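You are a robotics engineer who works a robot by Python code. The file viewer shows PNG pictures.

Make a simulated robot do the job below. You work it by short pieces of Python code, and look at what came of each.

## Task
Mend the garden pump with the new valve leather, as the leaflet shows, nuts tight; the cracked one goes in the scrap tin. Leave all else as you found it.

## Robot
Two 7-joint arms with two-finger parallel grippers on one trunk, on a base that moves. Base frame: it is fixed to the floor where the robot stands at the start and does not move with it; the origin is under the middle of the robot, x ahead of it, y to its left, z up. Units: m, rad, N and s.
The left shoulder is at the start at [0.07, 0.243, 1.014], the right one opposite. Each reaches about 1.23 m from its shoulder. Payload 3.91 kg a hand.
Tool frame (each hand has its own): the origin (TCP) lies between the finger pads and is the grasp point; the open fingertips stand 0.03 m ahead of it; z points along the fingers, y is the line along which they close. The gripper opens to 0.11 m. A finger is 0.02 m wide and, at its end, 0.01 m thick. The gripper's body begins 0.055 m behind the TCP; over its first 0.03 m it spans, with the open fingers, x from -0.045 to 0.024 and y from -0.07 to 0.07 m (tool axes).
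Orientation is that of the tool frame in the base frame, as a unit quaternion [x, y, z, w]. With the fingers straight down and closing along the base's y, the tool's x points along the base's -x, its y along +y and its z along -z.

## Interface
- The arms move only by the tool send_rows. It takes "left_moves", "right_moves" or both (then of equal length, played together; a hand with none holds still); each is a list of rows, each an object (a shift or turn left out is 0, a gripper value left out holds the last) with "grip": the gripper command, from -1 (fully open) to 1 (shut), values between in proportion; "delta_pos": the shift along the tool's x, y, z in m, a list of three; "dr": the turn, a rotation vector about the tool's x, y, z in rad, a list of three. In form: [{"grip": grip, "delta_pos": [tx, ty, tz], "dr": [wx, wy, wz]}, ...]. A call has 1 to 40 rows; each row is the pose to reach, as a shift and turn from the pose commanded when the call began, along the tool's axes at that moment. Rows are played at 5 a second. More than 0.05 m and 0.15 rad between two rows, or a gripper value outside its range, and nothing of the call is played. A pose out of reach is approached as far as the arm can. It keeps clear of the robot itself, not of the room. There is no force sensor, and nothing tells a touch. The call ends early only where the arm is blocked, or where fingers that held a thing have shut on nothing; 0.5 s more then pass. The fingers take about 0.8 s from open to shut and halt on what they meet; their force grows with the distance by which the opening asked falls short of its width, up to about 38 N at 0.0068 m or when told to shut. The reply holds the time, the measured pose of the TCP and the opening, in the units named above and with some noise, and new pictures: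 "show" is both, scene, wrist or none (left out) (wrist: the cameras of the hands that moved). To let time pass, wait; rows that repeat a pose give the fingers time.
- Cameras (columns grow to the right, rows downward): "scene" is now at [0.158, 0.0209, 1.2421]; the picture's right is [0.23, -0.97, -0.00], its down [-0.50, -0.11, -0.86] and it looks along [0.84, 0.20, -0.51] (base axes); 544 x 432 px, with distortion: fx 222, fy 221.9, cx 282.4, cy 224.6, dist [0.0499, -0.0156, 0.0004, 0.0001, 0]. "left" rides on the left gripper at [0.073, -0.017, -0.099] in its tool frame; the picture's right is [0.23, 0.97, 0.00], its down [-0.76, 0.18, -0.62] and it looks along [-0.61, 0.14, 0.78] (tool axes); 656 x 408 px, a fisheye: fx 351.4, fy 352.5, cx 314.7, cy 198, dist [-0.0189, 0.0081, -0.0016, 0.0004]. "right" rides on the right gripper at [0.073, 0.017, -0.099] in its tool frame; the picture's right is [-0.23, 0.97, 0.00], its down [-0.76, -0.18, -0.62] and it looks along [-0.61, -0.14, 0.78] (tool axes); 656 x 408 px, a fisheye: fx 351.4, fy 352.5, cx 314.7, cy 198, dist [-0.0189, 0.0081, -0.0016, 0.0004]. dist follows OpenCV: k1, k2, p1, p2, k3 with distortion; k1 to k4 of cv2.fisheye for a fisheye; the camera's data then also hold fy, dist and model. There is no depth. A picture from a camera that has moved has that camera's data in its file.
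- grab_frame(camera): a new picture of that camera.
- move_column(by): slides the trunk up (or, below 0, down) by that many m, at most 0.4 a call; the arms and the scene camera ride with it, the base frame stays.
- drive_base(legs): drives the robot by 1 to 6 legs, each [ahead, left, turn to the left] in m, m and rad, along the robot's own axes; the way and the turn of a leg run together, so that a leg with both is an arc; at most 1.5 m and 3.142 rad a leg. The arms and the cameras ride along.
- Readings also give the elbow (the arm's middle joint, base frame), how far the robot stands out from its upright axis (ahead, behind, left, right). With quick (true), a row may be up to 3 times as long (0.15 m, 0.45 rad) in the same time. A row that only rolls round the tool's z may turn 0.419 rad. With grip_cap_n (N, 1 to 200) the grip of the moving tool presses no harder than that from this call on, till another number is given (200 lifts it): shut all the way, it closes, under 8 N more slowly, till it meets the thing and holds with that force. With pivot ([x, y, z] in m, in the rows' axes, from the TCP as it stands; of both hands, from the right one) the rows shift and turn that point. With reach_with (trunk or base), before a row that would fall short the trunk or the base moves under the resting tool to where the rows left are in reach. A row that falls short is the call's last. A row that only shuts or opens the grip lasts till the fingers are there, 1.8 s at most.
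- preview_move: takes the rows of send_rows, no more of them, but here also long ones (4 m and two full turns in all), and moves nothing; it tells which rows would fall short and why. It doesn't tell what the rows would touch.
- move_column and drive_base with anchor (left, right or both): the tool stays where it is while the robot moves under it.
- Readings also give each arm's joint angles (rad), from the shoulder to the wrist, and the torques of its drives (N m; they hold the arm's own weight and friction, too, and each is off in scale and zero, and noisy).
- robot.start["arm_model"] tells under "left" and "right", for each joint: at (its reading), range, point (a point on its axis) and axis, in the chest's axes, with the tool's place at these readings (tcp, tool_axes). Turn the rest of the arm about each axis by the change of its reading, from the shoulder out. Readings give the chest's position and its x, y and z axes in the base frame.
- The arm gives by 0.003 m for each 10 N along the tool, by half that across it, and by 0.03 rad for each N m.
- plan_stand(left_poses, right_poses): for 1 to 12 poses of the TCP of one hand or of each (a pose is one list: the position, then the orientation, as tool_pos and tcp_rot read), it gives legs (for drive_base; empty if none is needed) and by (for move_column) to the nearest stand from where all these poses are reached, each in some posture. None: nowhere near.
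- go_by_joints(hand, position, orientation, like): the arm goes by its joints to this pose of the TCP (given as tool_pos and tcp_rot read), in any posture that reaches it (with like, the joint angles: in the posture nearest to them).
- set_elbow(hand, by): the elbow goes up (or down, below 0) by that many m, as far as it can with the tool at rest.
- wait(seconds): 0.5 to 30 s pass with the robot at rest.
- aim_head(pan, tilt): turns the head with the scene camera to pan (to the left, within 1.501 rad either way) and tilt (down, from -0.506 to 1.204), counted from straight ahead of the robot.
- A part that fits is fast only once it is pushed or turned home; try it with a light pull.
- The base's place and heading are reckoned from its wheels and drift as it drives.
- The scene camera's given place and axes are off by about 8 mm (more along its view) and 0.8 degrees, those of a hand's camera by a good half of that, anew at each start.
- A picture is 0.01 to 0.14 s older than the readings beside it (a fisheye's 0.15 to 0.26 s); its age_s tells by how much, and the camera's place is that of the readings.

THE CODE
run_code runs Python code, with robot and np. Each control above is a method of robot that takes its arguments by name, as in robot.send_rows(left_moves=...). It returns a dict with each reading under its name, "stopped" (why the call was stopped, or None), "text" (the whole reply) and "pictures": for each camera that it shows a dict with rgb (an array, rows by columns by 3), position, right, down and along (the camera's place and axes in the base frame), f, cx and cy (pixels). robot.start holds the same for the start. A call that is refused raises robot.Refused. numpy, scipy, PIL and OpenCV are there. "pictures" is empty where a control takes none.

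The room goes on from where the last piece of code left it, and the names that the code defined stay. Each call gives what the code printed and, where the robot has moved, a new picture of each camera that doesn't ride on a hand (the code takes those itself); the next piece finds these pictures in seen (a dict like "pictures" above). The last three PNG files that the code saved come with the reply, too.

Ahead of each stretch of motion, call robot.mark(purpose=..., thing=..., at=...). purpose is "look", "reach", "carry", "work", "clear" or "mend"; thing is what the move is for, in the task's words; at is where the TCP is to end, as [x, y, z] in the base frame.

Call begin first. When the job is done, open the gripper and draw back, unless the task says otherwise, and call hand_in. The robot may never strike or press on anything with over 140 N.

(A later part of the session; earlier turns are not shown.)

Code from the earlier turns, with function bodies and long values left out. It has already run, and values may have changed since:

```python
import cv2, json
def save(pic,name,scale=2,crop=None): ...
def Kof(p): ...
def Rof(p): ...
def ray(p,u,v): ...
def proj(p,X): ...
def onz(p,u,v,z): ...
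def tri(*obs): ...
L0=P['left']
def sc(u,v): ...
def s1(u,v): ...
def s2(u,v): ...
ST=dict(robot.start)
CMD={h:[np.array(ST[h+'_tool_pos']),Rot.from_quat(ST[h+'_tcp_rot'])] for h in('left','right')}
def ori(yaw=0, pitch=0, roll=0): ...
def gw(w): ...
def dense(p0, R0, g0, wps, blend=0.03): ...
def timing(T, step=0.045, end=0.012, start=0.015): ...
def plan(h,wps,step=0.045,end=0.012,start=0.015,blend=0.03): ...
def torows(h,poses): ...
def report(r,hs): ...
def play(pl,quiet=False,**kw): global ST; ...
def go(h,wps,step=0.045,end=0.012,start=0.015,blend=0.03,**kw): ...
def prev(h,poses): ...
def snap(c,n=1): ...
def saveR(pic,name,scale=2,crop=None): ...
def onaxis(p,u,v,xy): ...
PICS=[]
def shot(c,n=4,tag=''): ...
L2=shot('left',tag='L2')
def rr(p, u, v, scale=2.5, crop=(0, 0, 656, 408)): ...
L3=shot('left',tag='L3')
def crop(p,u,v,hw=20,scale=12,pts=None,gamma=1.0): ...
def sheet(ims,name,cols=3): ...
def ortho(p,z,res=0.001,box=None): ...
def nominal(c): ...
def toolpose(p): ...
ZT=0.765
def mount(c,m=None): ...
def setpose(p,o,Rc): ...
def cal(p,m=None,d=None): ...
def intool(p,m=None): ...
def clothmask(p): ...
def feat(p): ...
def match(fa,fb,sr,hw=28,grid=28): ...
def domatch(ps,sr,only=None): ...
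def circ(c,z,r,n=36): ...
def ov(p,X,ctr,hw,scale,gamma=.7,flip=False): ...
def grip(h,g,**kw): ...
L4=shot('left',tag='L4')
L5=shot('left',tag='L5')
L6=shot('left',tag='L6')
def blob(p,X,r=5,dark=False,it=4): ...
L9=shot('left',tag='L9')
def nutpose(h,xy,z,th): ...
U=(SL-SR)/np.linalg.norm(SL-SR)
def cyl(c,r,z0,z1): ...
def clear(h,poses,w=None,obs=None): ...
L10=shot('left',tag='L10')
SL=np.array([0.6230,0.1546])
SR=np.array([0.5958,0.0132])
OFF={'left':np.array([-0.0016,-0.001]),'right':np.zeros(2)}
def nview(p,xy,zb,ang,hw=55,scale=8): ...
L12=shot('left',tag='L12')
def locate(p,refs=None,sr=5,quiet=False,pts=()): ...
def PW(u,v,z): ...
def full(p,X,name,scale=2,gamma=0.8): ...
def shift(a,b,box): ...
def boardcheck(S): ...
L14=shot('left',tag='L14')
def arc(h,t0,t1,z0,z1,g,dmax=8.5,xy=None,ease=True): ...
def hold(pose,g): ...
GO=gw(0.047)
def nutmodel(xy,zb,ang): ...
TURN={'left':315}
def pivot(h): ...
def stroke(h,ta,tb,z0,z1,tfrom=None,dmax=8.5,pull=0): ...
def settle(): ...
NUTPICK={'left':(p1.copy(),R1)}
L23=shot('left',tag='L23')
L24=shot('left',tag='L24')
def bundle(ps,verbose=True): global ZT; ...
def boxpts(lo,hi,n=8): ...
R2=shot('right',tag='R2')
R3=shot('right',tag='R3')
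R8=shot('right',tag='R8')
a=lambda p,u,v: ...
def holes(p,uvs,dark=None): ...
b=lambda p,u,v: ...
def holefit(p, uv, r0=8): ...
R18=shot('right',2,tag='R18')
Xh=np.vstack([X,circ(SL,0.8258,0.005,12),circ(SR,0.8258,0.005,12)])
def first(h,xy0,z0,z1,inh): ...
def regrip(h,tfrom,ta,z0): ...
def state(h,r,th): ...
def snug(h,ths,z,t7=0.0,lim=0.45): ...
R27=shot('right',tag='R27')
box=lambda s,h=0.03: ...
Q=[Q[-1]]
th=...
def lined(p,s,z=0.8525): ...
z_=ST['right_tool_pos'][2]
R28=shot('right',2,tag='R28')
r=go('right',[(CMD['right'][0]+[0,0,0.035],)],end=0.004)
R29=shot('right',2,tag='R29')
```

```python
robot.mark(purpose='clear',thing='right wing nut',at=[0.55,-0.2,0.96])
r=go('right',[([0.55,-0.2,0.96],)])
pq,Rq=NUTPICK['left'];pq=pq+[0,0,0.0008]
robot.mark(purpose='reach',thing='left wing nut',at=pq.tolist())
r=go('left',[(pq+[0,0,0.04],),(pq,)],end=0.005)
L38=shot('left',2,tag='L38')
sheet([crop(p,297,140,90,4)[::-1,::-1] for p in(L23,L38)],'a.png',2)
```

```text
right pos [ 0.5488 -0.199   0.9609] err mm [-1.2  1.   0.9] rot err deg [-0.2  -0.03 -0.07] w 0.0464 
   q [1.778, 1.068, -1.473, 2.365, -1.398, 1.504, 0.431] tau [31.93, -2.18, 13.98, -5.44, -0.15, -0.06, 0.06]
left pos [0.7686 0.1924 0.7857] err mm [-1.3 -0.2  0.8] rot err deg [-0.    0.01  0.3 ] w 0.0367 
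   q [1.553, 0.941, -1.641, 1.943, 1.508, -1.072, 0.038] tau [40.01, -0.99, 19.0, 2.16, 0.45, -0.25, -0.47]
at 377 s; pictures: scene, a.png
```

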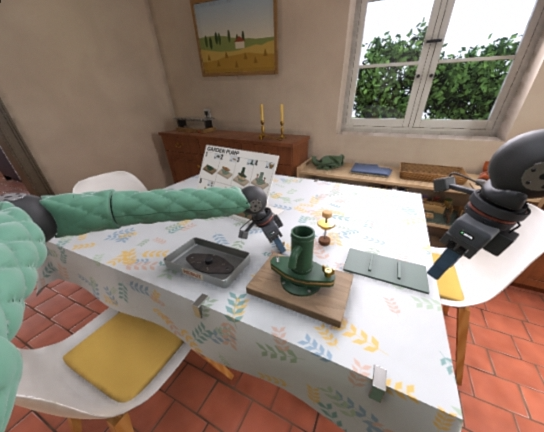

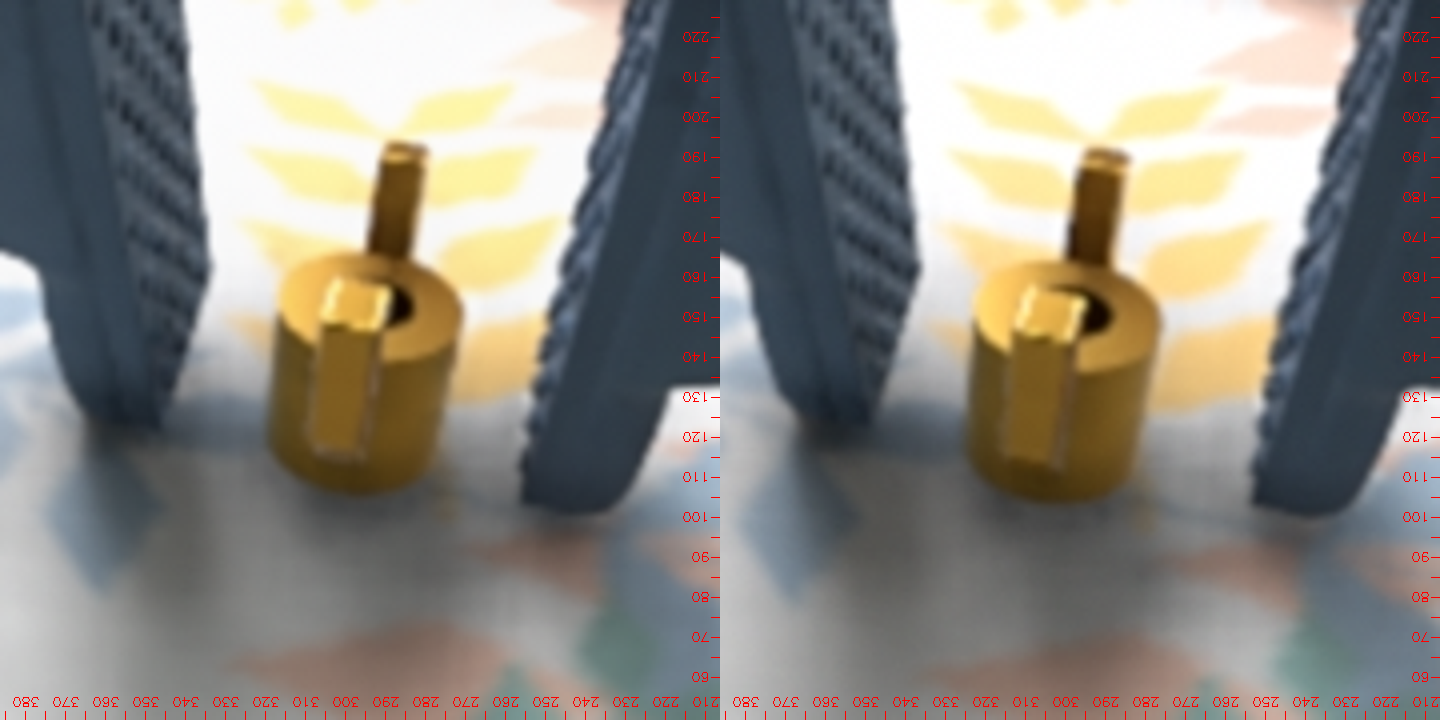

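```python
r=grip('left',1);L39=shot('left',tag='L39');locate(L39,refs=[L0,L2,L3,L4,L5,L6,L9,L10,L12,L14,L24])
ph,_=nutpose('left',SL+OFF['left'],0.860,45)
robot.mark(purpose='carry',thing='left wing nut',at=nutpose('left',SL,0.8435,45)[0].tolist())
pl=plan('left',[(pq+[0,0,0.06],),(ph+[0.03,0.008,0.02],),(ph,)],blend=0.04,end=0.007);clear('left',pl)
if abs(r['left_width']-0.017)<0.002: r=play({'left':pl});settle()
L40=shot('left',tag='L40');locate(L40)
sheet([crop(L39,297,125,60,7,gamma=.6),crop(L40,297,125,60,7,proj(cal(L40),Xh),gamma=.6)],'a.png',2)
```

```text
left pos [0.7685 0.1923 0.7857] err mm [-1.4 -0.3  0.8] rot err deg [-0.01 -0.01  0.25] w 0.0166 
   q [1.553, 0.941, -1.641, 1.943, 1.508, -1.072, 0.038] tau [38.48, -0.26, 16.11, 1.76, 0.43, -0.33, -0.27]
L39 n 24 med px 0.10 tool [0.7687 0.1937 0.7846] vs cmd mm [-1.1  1.1 -0.2] deg [-0.02  0.01  0.18] | meas-cmd [-1.4 -0.3  0.8] cam-cmd [-0.9  0.7 -0.8]
{'barrel': (0.0152, 'body', 8), 'spout': (0.022, 'body', 8), 'plunger': (0.1219, 't2', 1)}
left pos [0.617  0.1651 0.8811] err mm [1.  3.  0.5] rot err deg [-0.07 -0.11  0.26] w 0.0166 
   q [1.676, 1.04, -1.592, 2.295, 1.527, -1.183, 0.305] tau [32.29, -2.66, 15.18, -1.52, 0.45, -0.21, -0.57]
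L40 n 261 med px 0.05 tool [0.6165 0.1642 0.8792] vs cmd mm [ 0.5  2.2 -1.3] deg [-0.07  0.01  0.2 ] | meas-cmd [1.3 3.1 0.5] cam-cmd [ 0.6  1.3 -1.3]
at 380 s; pictures: scene, a.png
```

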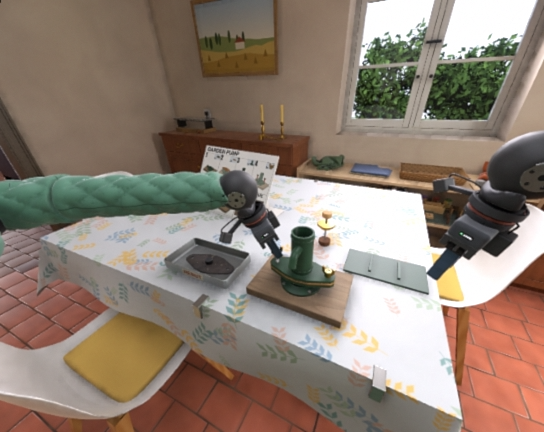

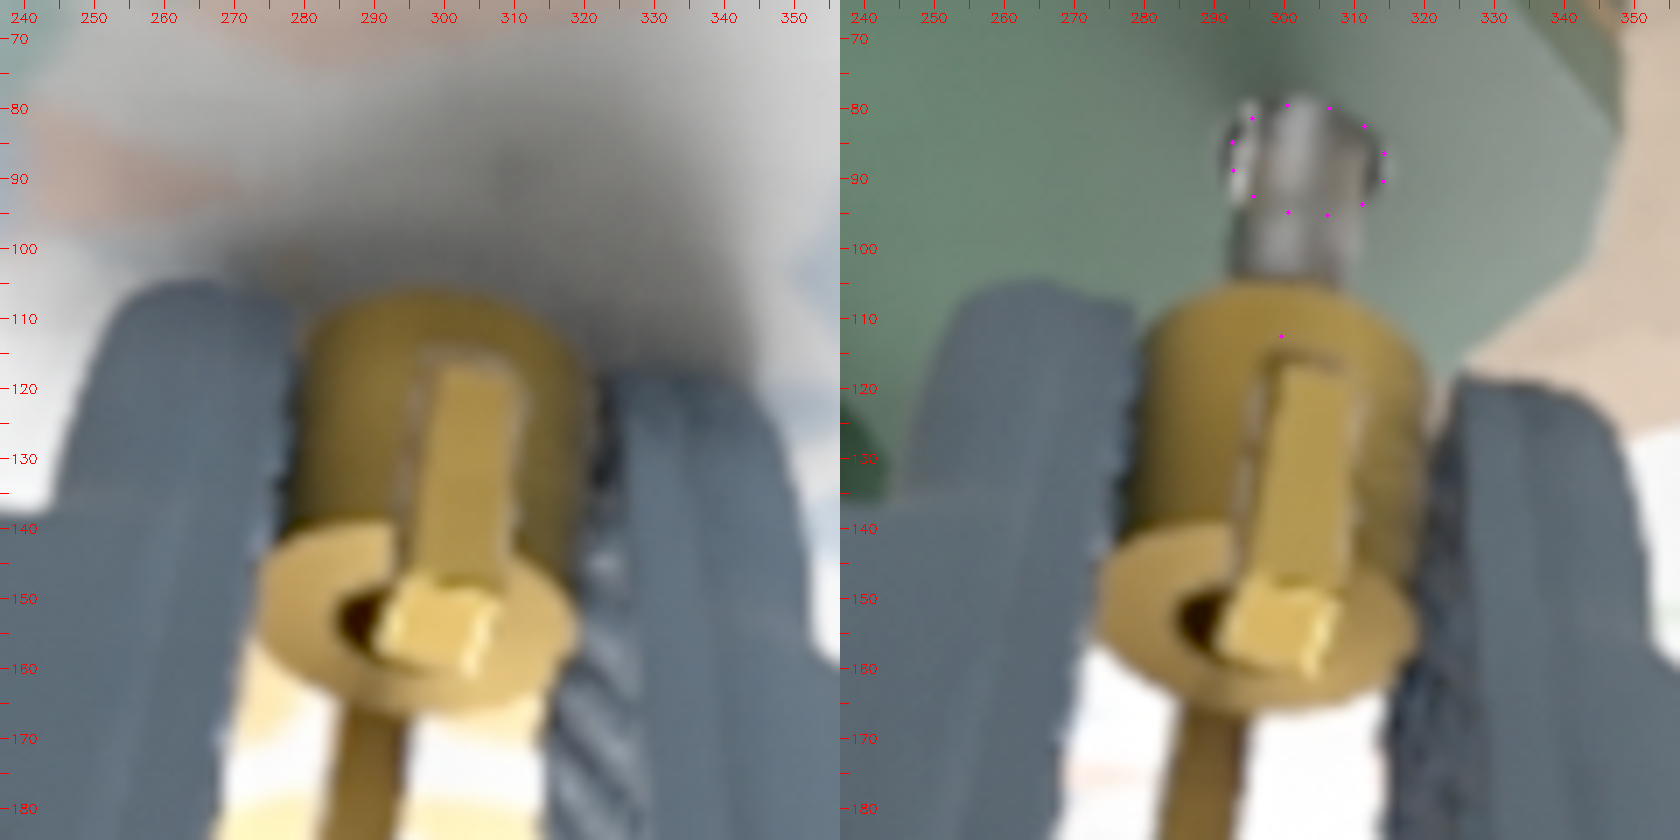

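```python
c=cal(L39);t,Rt=c['tool'];hub=onz(c,295.8,152.8,ZT+0.0168);NH=Rt.inv().apply(hub-t);print(hub,NH)
print('nut on table from other views',onz(*a(R8,366,462),ZT+0.0168),onz(*a(R18,366,454),ZT+0.0168),onz(*a(L24,766,659),ZT+0.0168))
c=cal(L14);t,Rt=c['tool'];print('ref on stud',onz(c,295.8,148.5,0.8430),Rt.inv().apply(np.r_[SL,0.843]-t))
t,Rt=cal(L40)['tool'];hub=t+Rt.apply(NH);print(hub,(hub[:2]-SL)*1e3,'bottom',hub[2]-0.017)
print('hole seen',onz(cal(L40),302.8,86.5,0.826))
```

```text
[0.7742 0.1863 0.7687] [-0.0019  0.0003  0.0183]
nut on table from other views [0.775  0.1839 0.7687] [0.7754 0.1858 0.7687] [0.7755 0.1858 0.7687]
ref on stud [0.6227 0.1541 0.843 ] [-0.0006  0.0003  0.0196]
[0.6219 0.1569 0.8633] [-0.8297  2.3557] bottom 0.8463201973913312
hole seen [0.622  0.1549 0.826 ]
at 380 s; pictures: none, as the robot has not moved
```

```python
xy=SL+OFF['left']+[0.0002,-0.0016]
r=play({'left':[(*nutpose('left',xy,z,45),1) for z in(0.858,0.855,0.852,0.850,0.8495)]})
L41=shot('left',2,tag='L41');t,Rt=locate(L41);hub=t+Rt.apply(NH);print((hub[:2]-SL)*1e3,'bottom',hub[2]-0.017)
if hub[2]-0.017<0.8385:
    r=play({'left':[(*nutpose('left',xy,z,45),1) for z in(0.846,0.843,0.8415,0.841)]})
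L42=shot('left',2,tag='L42');t,Rt=locate(L42);hub=t+Rt.apply(NH);print((hub[:2]-SL)*1e3,'bottom',hub[2]-0.017)
sheet([crop(p,297,125,60,7,gamma=.6)[::-1,::-1] for p in(L41,L42)],'a.png',2)
```

```text
left pos [0.6152 0.1629 0.8697] err mm [-1.   2.4 -0.4] rot err deg [ 0.05 -0.17  0.18] w 0.0166 
   q [1.662, 1.037, -1.597, 2.299, 1.503, -1.176, 0.316] tau [32.32, -3.57, 15.36, 1.15, 1.11, -0.42, -0.32]
L41 n 251 med px 0.04 tool [0.6162 0.1621 0.87  ] vs cmd mm [ 0.1  1.6 -0. ] deg [ 0.04 -0.11  0.27] | meas-cmd [-1.   2.4 -0.4] cam-cmd [ 1.7  0.9 -1.5]
[-1.0194  0.2555] bottom 0.837096606918424
left pos [0.6177 0.1623 0.8647] err mm [1.5 1.8 3.1] rot err deg [ 0.05 -0.17  0.18] w 0.0166 
   q [1.651, 1.038, -1.6, 2.297, 1.491, -1.169, 0.316] tau [29.26, -3.74, 10.03, 2.38, 1.46, -0.84, -0.49]
L42 n 237 med px 0.04 tool [0.6166 0.1625 0.8631] vs cmd mm [0.5 2.1 1.5] deg [ 0.02 -0.11  0.28] | meas-cmd [1.5 1.8 3.1] cam-cmd [0.2 1.8 0.7]
[-0.6127  0.6895] bottom 0.8301499435532627
at 383 s; pictures: scene, a.png
```

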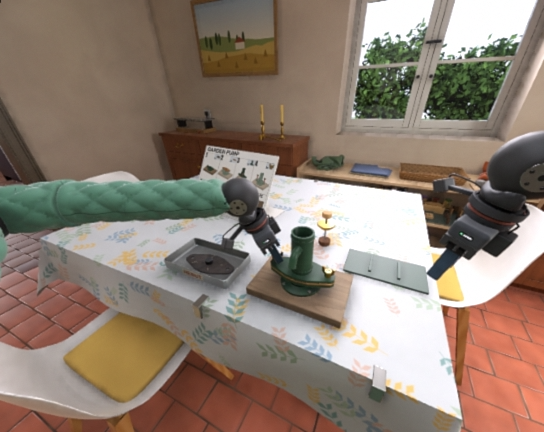

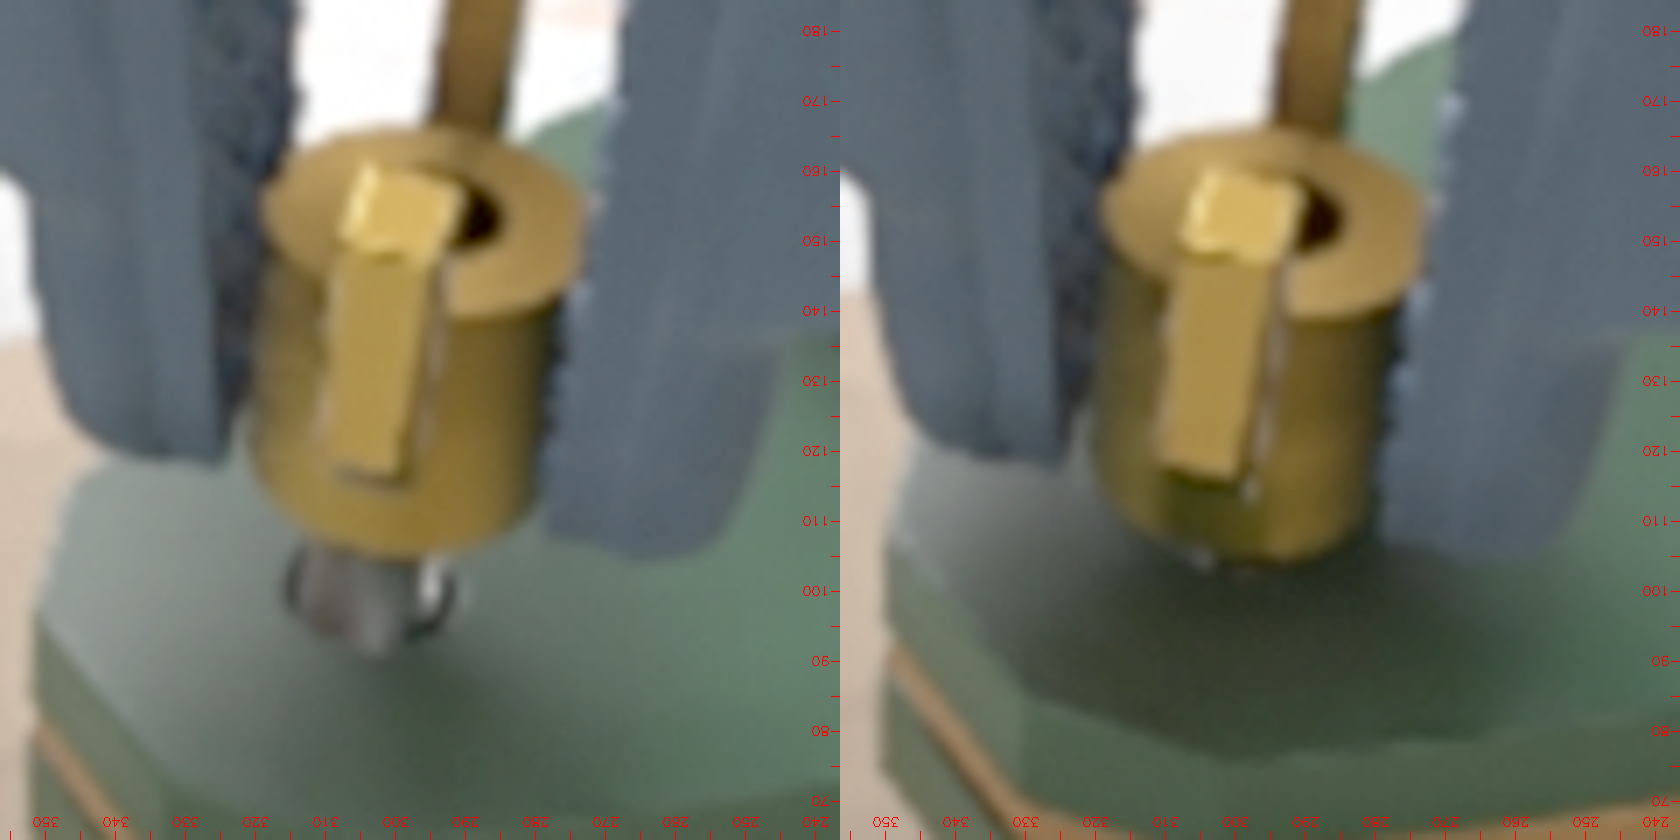

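```python
robot.mark(purpose='work',thing='left wing nut',at=nutpose('left',SL,0.84,0)[0].tolist())
OFF['left']=np.array([-0.0010,-0.0004])
r=play({'left':first('left',xy,0.841,0.8402,0.0)});TURN['left']=1035
L43=shot('left',2,tag='L43')
z0=0.8403+TURN['left']/360*0.00125
r,rise=stroke('left',45,-45,z0,z0-0.001,pull=0.0045);TURN['left']-=90
L44=shot('left',2,tag='L44')
sheet([crop(p,297,125,60,7,gamma=.6)[::-1,::-1] for p in(L43,L44)],'a.png',2)
```

```text
left pos [0.6294 0.1596 0.864 ] err mm [0.1 0.4 3.2] rot err deg [-0.05  0.04  0.35] w 0.0166 
   q [1.581, 0.89, -1.531, 2.021, 2.005, -1.539, -1.408] tau [35.42, -0.72, 11.69, -1.86, -0.23, -0.62, -0.52]
w 0.0323 0.0323 rise mm -0.1 err [-0.5 -0.  -2.9] rot [ 0.3   0.24 -0.  ] tau [44.89, -1.39, 22.13, -2.61, 1.12, -0.24, -0.36]
at 393 s; pictures: scene, a.png
```

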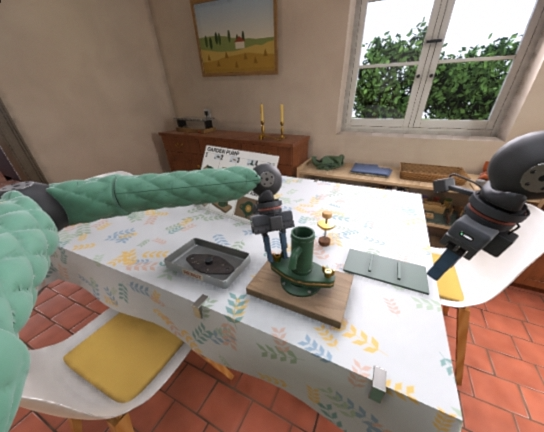

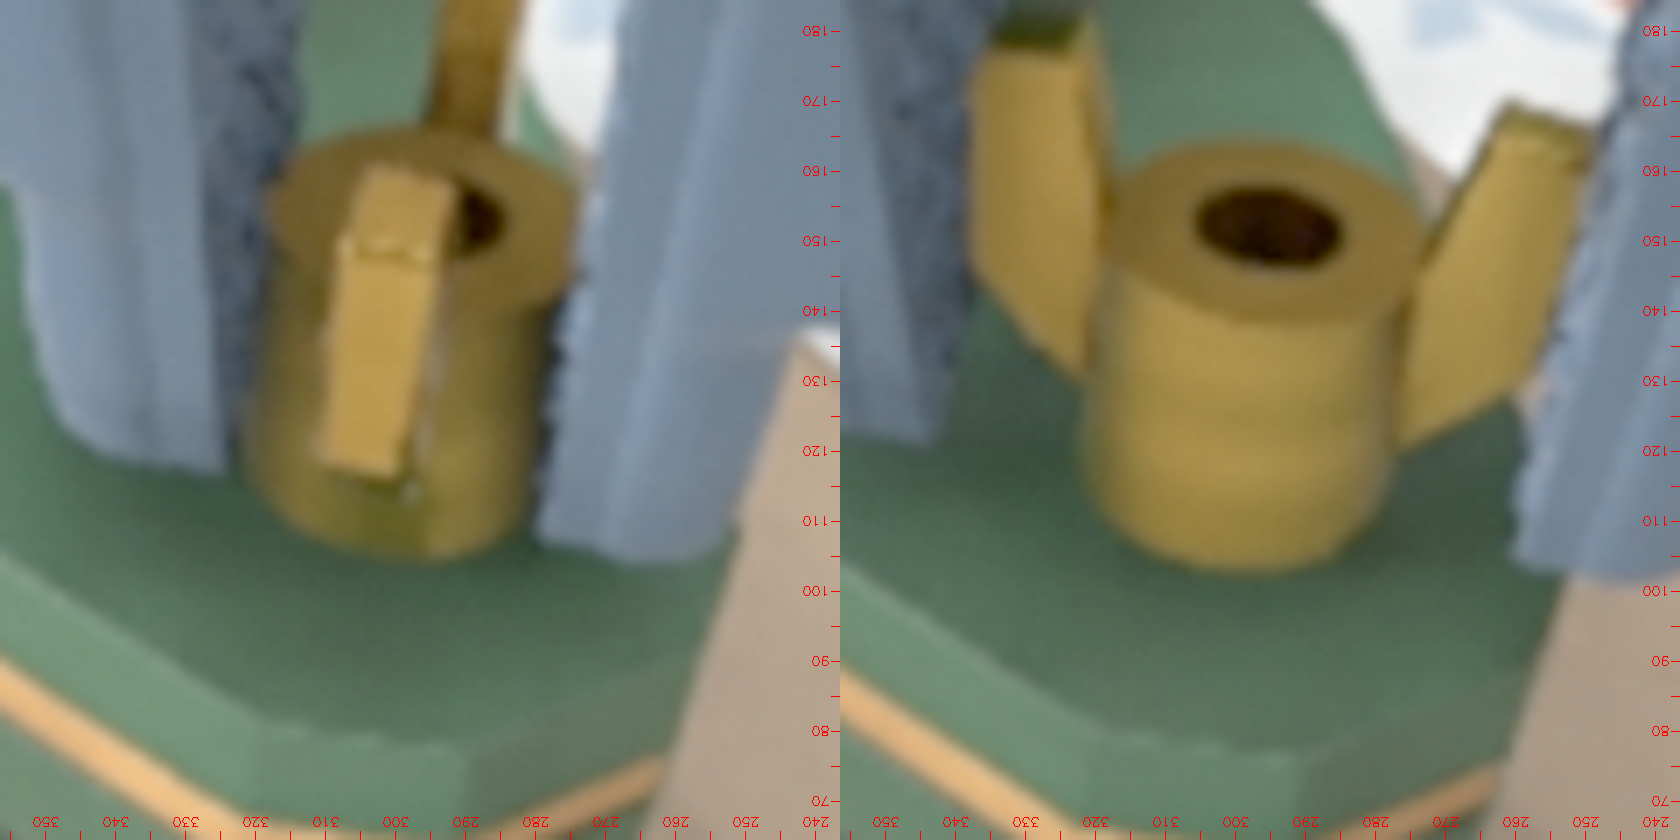

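```python
LS2=[]
while TURN['left']>50:
    z0=0.8403+TURN['left']/360*0.00125
    r,rise=stroke('left',45,-45,z0,z0-0.0005);TURN['left']-=90
    p=shot('left',3,tag='Lt%d'%TURN['left']);LS2.append(p)
    if r['stopped'] or abs(r['w0']-r['left_width'])>0.0005 or abs(r['left_joint torques'][6]+0.43)>0.35: break
print(TURN)
sheet([crop(p,297,135,55,4,gamma=.6)[::-1,::-1] for p in LS2],'a.png',4)
```

```text
w 0.0168 0.0168 rise mm -0.6 err [0.1 1.7 1.4] rot [-0.25  0.21  0.25] tau [39.13, -2.58, 16.15, -2.95, 0.45, 0.13, -0.29]
w 0.0327 0.0327 rise mm -1.4 err [ 0.1 -0.   1.3] rot [0.09 0.17 0.05] tau [39.46, -3.38, 15.89, 1.24, 0.71, -0.14, -0.47]
w 0.0171 0.0171 rise mm 1.6 err [-0.3  1.   2.6] rot [-0.01  0.03 -0.03] tau [39.72, -1.72, 15.41, -0.91, 0.82, -0.59, -0.35]
w 0.0324 0.0324 rise mm 0.0 err [0.4 1.6 1.2] rot [-0.09  0.15  0.34] tau [39.89, -3.5, 17.71, 1.37, 1.25, -0.32, -0.44]
w 0.017 0.017 rise mm -2.1 err [-0.8  2.4  0.3] rot [0.12 0.07 0.05] tau [39.99, -1.85, 16.47, -3.26, 0.37, -0.67, -0.28]
w 0.0324 0.0324 rise mm -1.6 err [0.1 2.  1. ] rot [ 0.19 -0.    0.31] tau [40.76, -3.62, 17.62, -0.11, 1.45, -0.4, -0.62]
w 0.0167 0.0167 rise mm -0.6 err [-1.3  0.3  0.6] rot [ 0.1   0.06 -0.05] tau [41.24, -1.03, 17.69, -2.27, 0.63, -0.7, -0.29]
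w 0.0324 0.0324 rise mm -0.1 err [-1.4  0.2  1.4] rot [0.04 0.04 0.18] tau [41.15, -1.91, 16.66, -3.45, 0.49, -0.94, -0.71]
w 0.0172 0.0172 rise mm -0.6 err [0.1 0.4 0.7] rot [0.12 0.07 0.05] tau [39.35, -2.71, 17.0, -3.15, 0.2, -0.67, -0.02]
{'left': 135, 'right': 135}
at 456 s; pictures: scene, a.png
```

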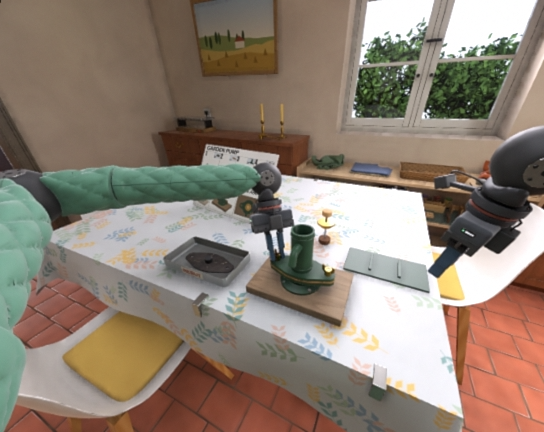

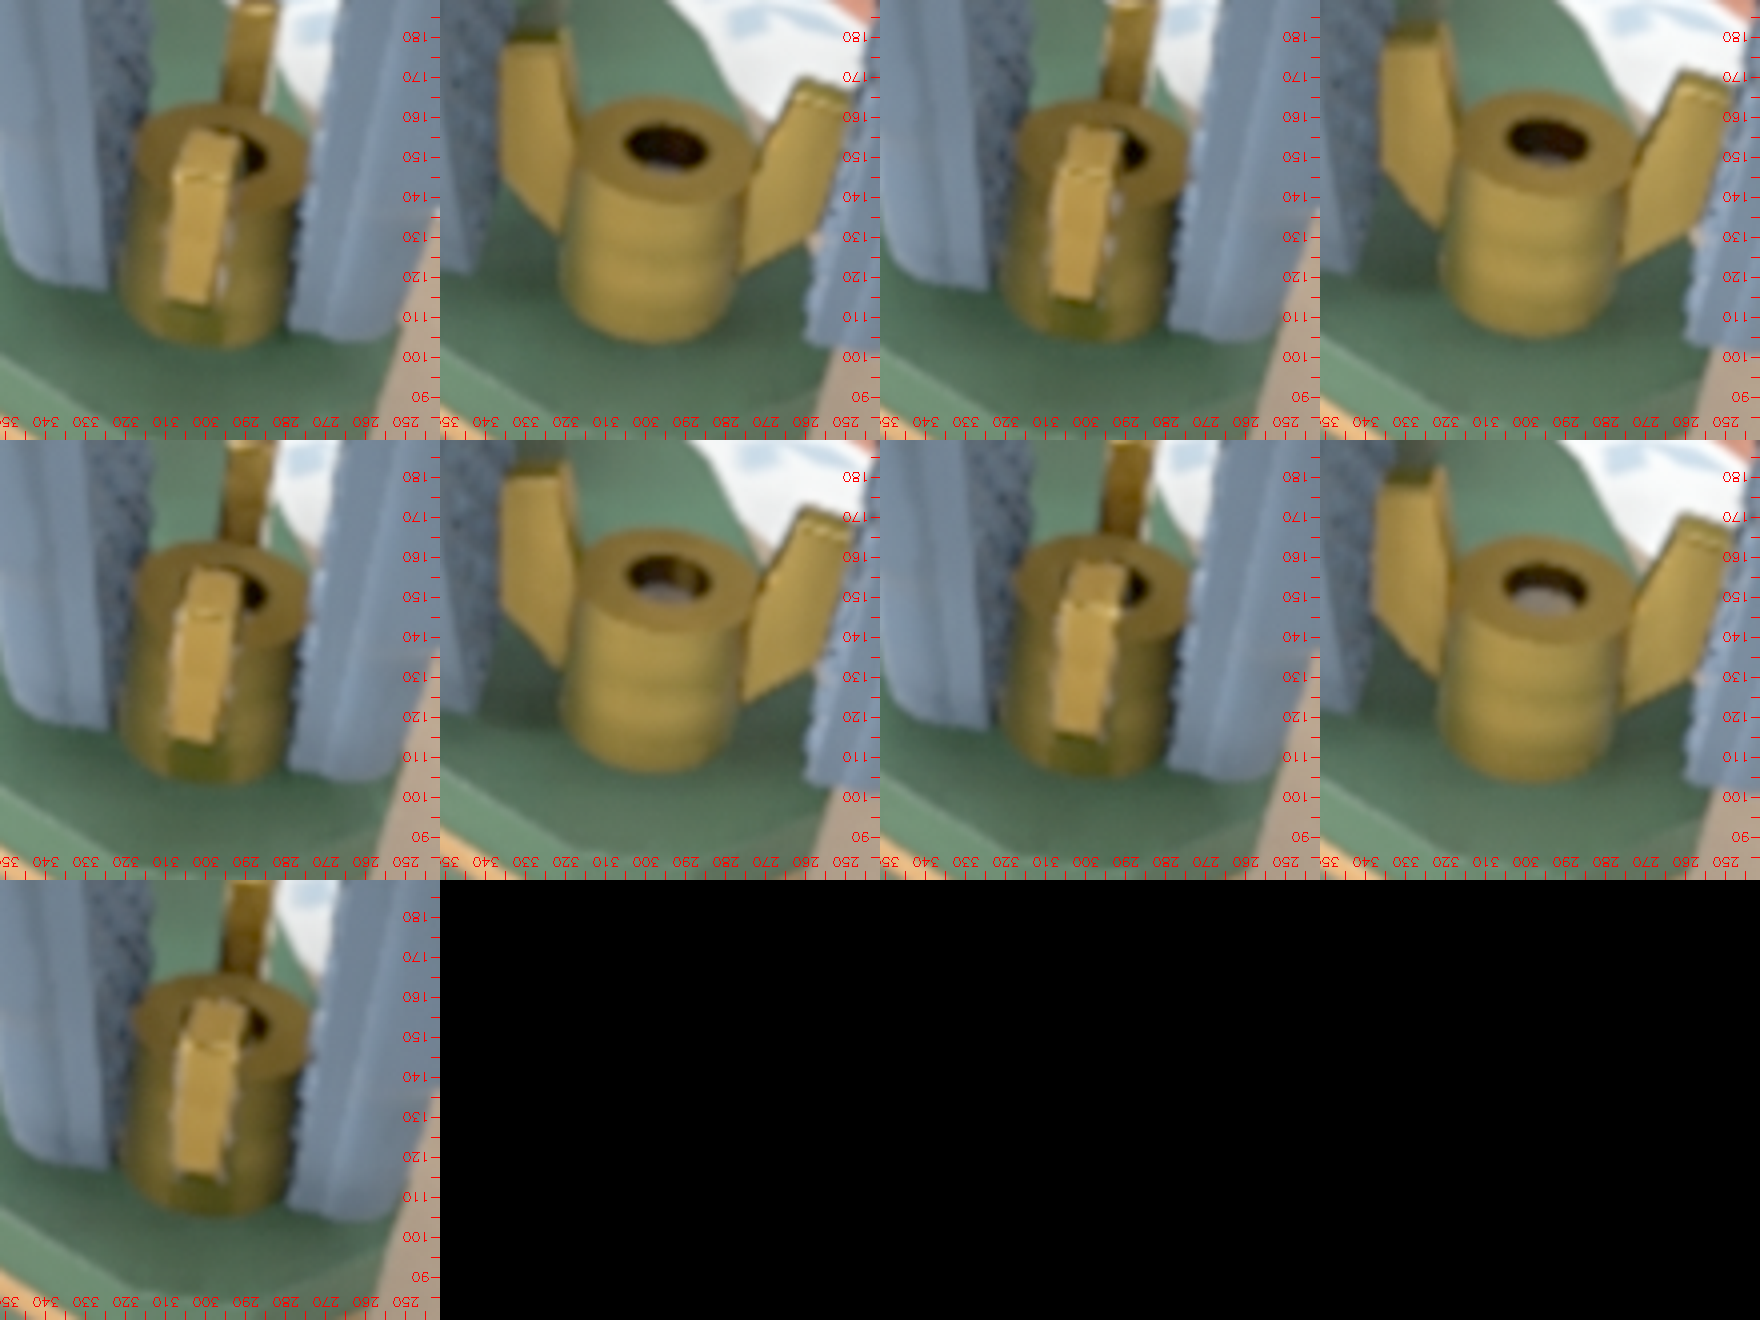

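```python
r,rise=stroke('left',45,-45,0.8405,0.840);TURN['left']-=90
p=shot('left',4,tag='Lt%d'%TURN['left']);LS2.append(p)
def depthpx(p):
    g=p['rgb'].astype(np.float32);sub=g[135:170,280:312]
    dark=(sub.max(2)<45)|((sub[...,2]>0.72*sub[...,0])&(sub[...,1]<1.05*sub[...,0])&(sub.max(2)<200))
    ys,xs=np.nonzero(sub.max(2)<35);u0=280+(xs.min()+xs.max())/2;v0=135+ys.min()+5
    s=np.arange(-12,12,0.1);d=np.array([-0.13,0.99])
    prof=np.mean([cv2.remap(g,(u0+k+s*d[0]).astype(np.float32)[None],(v0+k*.13+s*d[1]).astype(np.float32)[None],cv2.INTER_CUBIC)[0] for k in(-2,-1,0,1,2)],0)
    R=prof[:,0];k=R.argmin();hi=R[k:k+55].max();lo=R[max(k-45,0):k].max()
    a_=k+np.argmax(R[k:]>(hi+R[k])/2);B=prof[:,2];kb=B[max(k-60,0):k].argmax()+max(k-60,0);b_=kb+np.argmax(B[kb:]<(B[kb]+B[k])/2)
    return round((a_-b_)*.1,2)
by={p['tag']:p for p in PICS}
names=['L15','L18','Lu495','Lt405','Lt225','Lt45']
print({n:depthpx(by[n]) for n in names})
sheet([crop(by[n],296,151,18,16,gamma=.6)[::-1,::-1] for n in names],'a.png',3)
```

```text
w 0.0325 0.0325 rise mm -1.0 err [-1.2  1.1 -0.1] rot [-0.01  0.05  0.56] tau [39.38, -1.35, 18.19, -2.98, 0.39, -0.9, -0.39]
{'L15': np.float64(5.8), 'L18': np.float64(7.3), 'Lu495': np.float64(4.9), 'Lt405': np.float64(7.1), 'Lt225': np.float64(6.2), 'Lt45': np.float64(5.1)}
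at 467 s; pictures: scene, a.png
```

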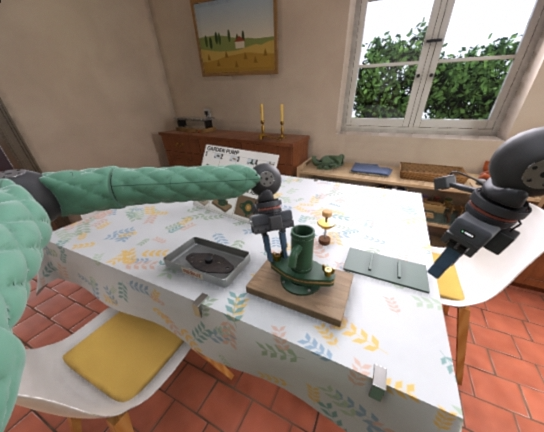

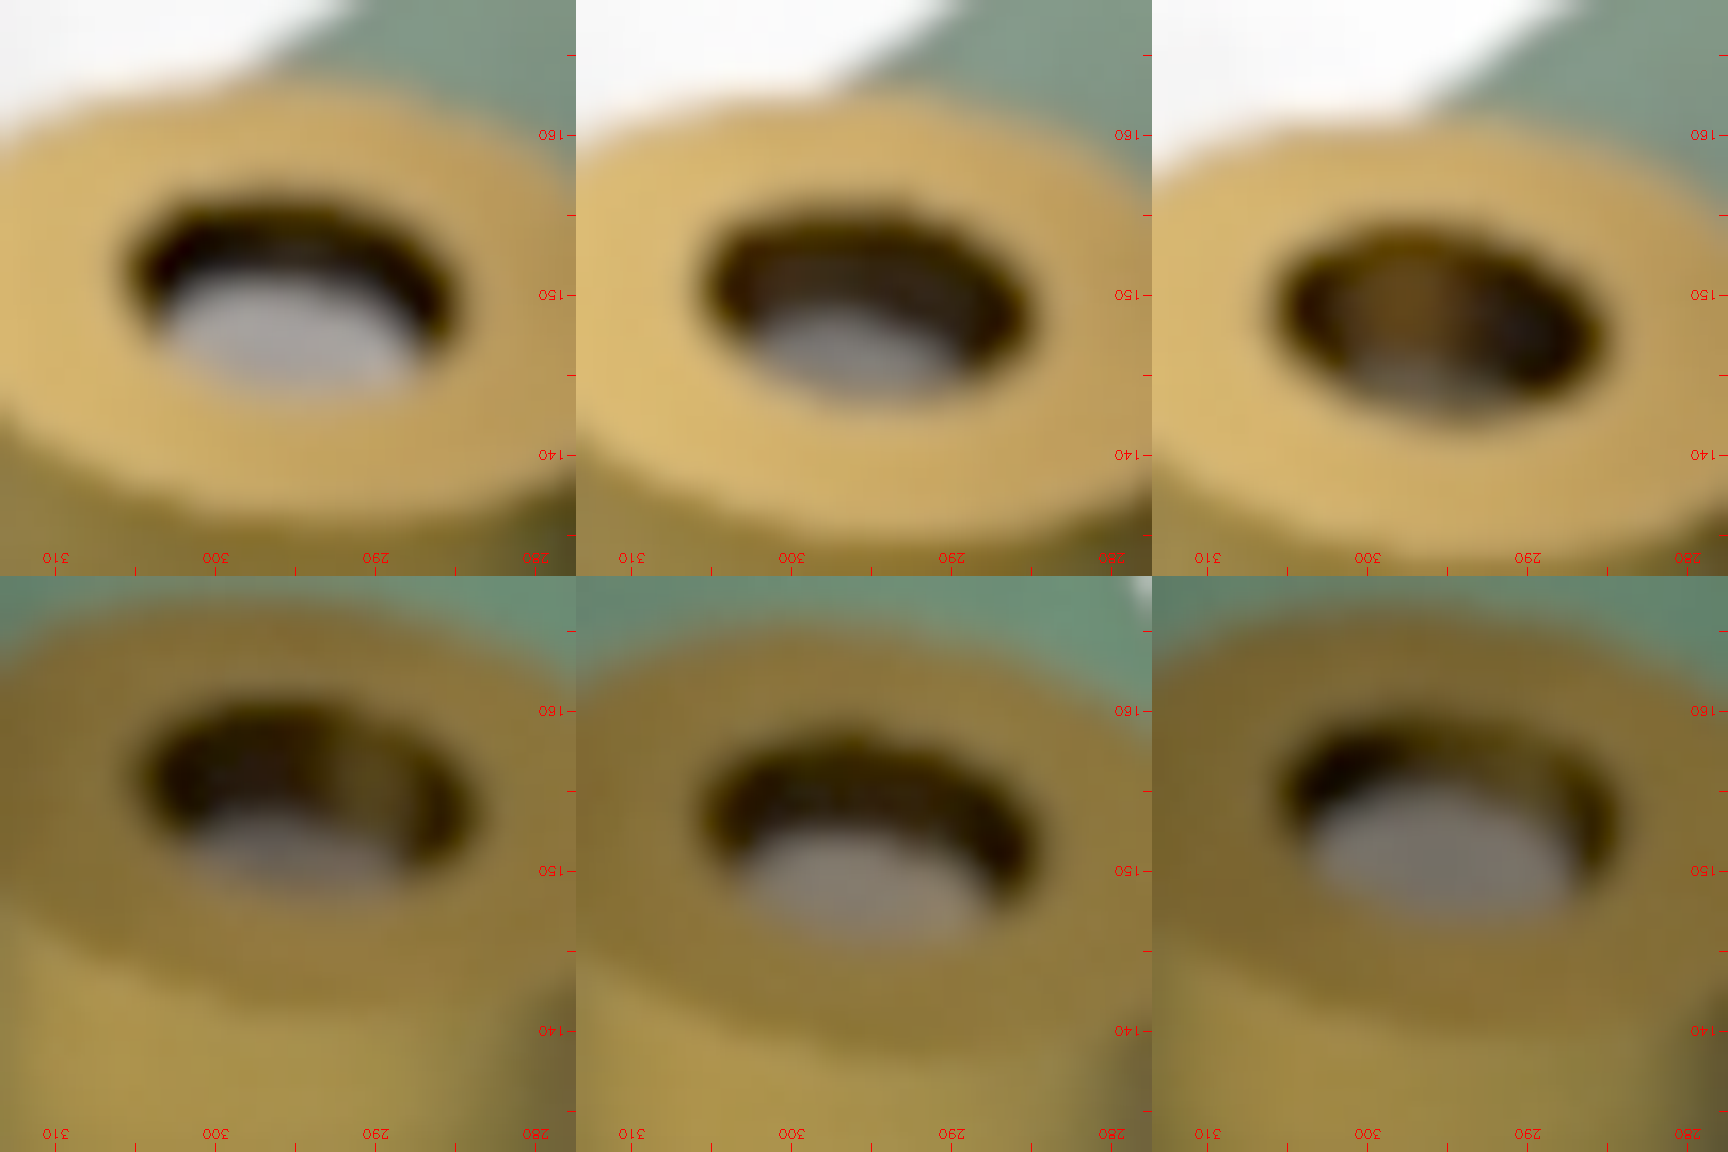

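```python
r=regrip('left',-45,45,0.8402);Q=[shot('left',2,tag='Lq')]
for t0,t1 in((45,0),(0,-24)):
    r=play({'left':arc('left',t0,t1,0.840,0.8398,1,6)},quiet=True);state('left',r,t1);th=t1;Q.append(shot('left',2,tag='Lq'))
    if r['stopped'] or r['left_width']>0.0175: break
sheet([crop(p,297,140,60,5,gamma=.6)[::-1,::-1] for p in Q]+[lined(p,SL) for p in Q],'a.png',3)
```

```text
left pos [0.6175 0.1623 0.8605] err mm [ 0.9  0.6 -0.3] rot err deg [ 0.12 -0.11  0.02] w 0.0169 
   q [1.784, 1.03, -1.749, 2.293, 1.524, -1.1, 0.311] tau [31.79, -5.45, 15.2, -4.65, -0.31, -0.47, -0.42]
th 0 w 0.016 err [-1.3  1.   0.3] rot [-0.02 -0.16  1.09] tau [36.65, -5.05, 15.05, -3.78, 0.05, -0.36, -0.68]
th -24 w 0.0168 err [-1.1  3.2  0.3] rot [-0.32 -0.39  1.75] tau [38.81, -3.82, 14.67, -4.99, -0.1, -0.35, -1.1]
at 474 s; pictures: scene, a.png
```

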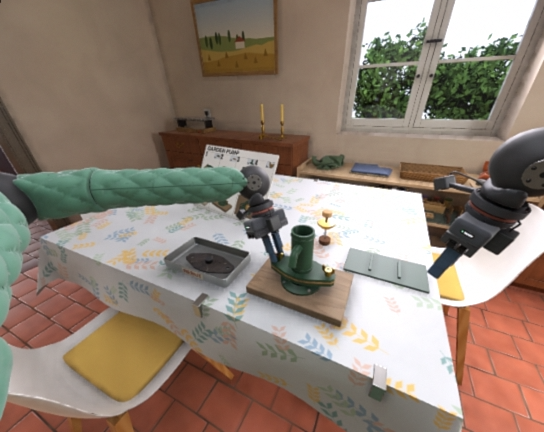

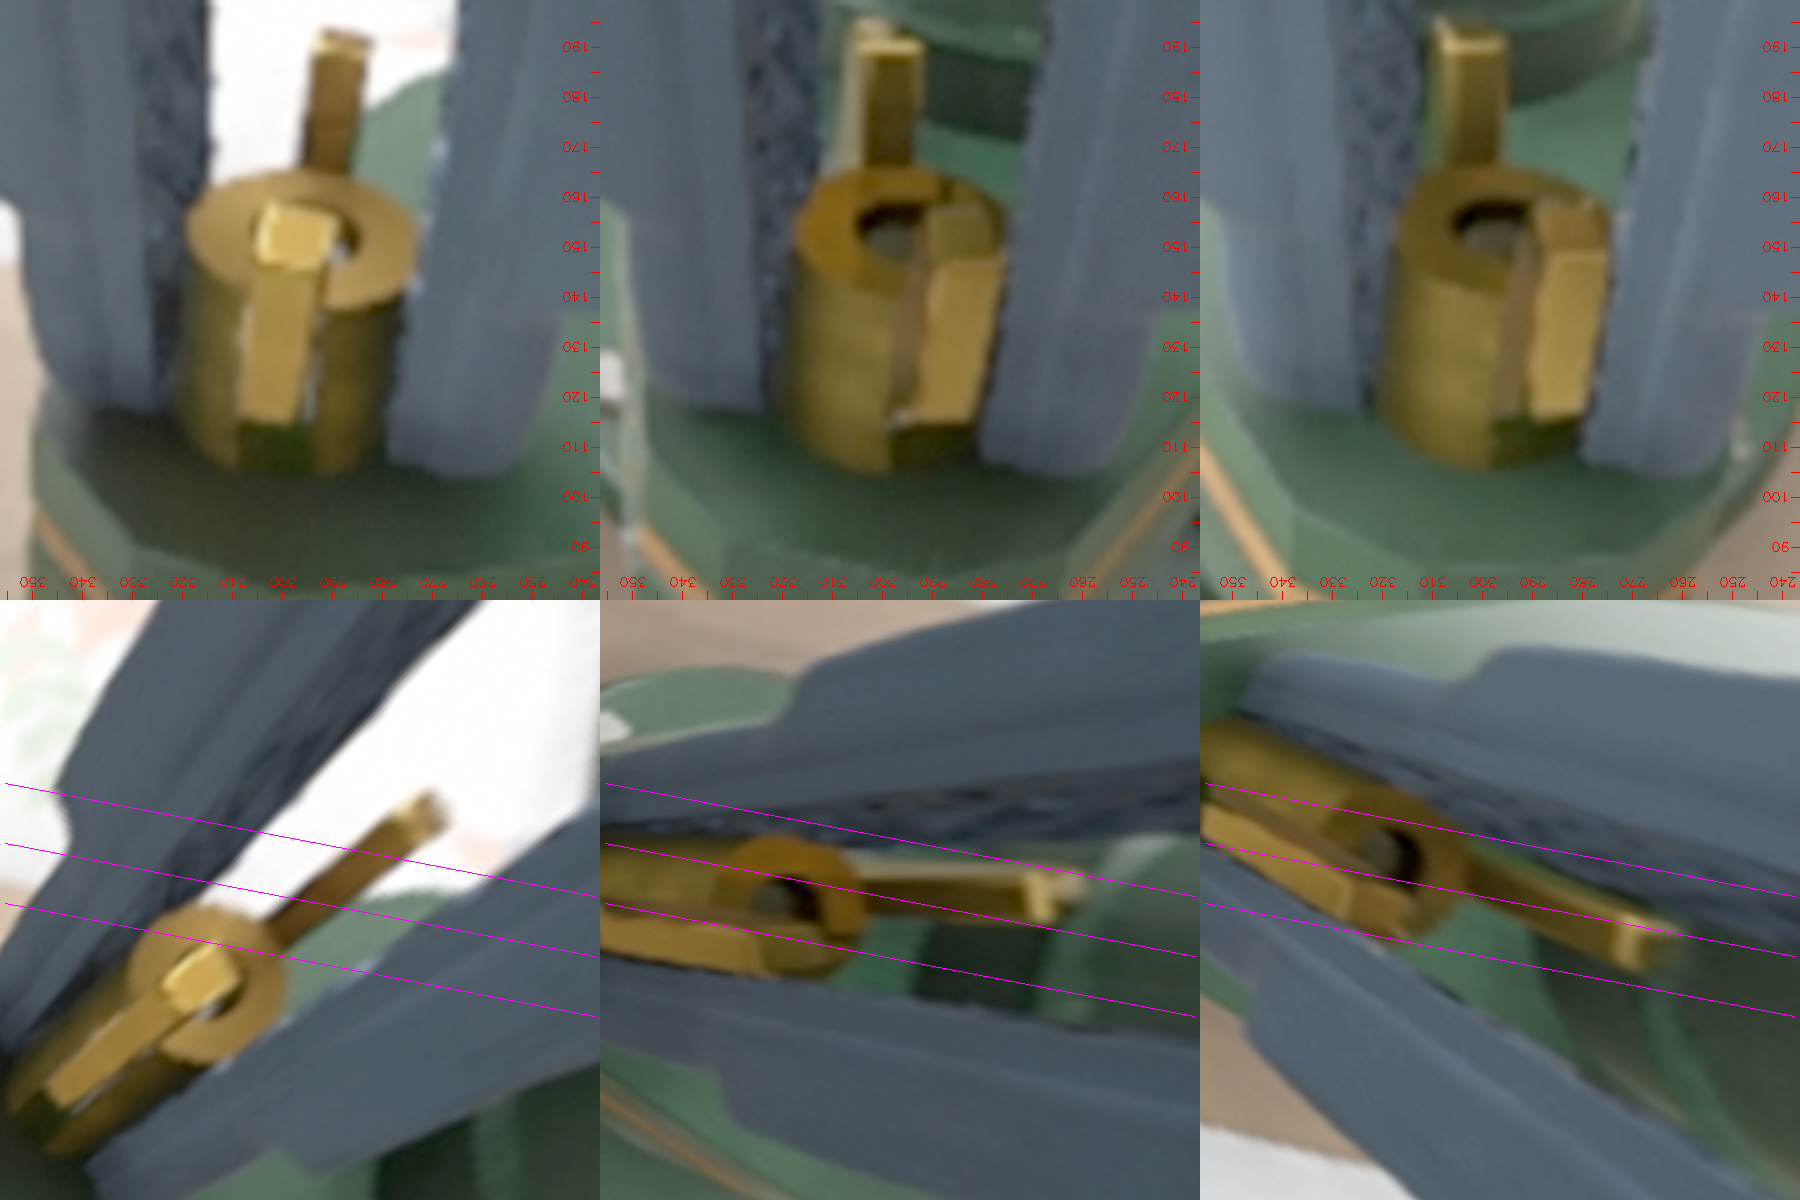

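```python
r=play({'left':[(*nutpose('left',SL+OFF['left'],0.8398,th-t),1) for t in(2.5,4.6,5)]},quiet=True);th-=5;state('left',r,th)
Q.append(shot('left',3,tag='Lq'));locate(Q[-2]);locate(Q[-1])
sheet([crop(p,297,150,50,6,gamma=.6)[::-1,::-1] for p in Q[-2:]]+[lined(p,SL) for p in Q[-2:]],'a.png',2)
```

```text
th -29 w 0.0183 err [-0.6  1.7  0.7] rot [-0.29 -0.51  1.73] tau [38.24, -4.65, 16.87, -2.74, 0.15, 0.26, -1.1]
Lq n 1 med px -1.00 tool [0.626  0.164  0.8605] vs cmd mm [-1.   2.4  0.2] deg [-0.32 -0.43  1.72] | meas-cmd [-1.1  3.2  0.3] cam-cmd [-0.8  1.6 -0. ]
Lq n 43 med px 0.13 tool [0.6286 0.1647 0.8599] vs cmd mm [ 1.1  3.6 -0.4] deg [-0.32 -0.48  2.05] | meas-cmd [-0.6  1.7  0.7] cam-cmd [-0.4  2.2 -0.6]
at 475 s; pictures: scene, a.png
```

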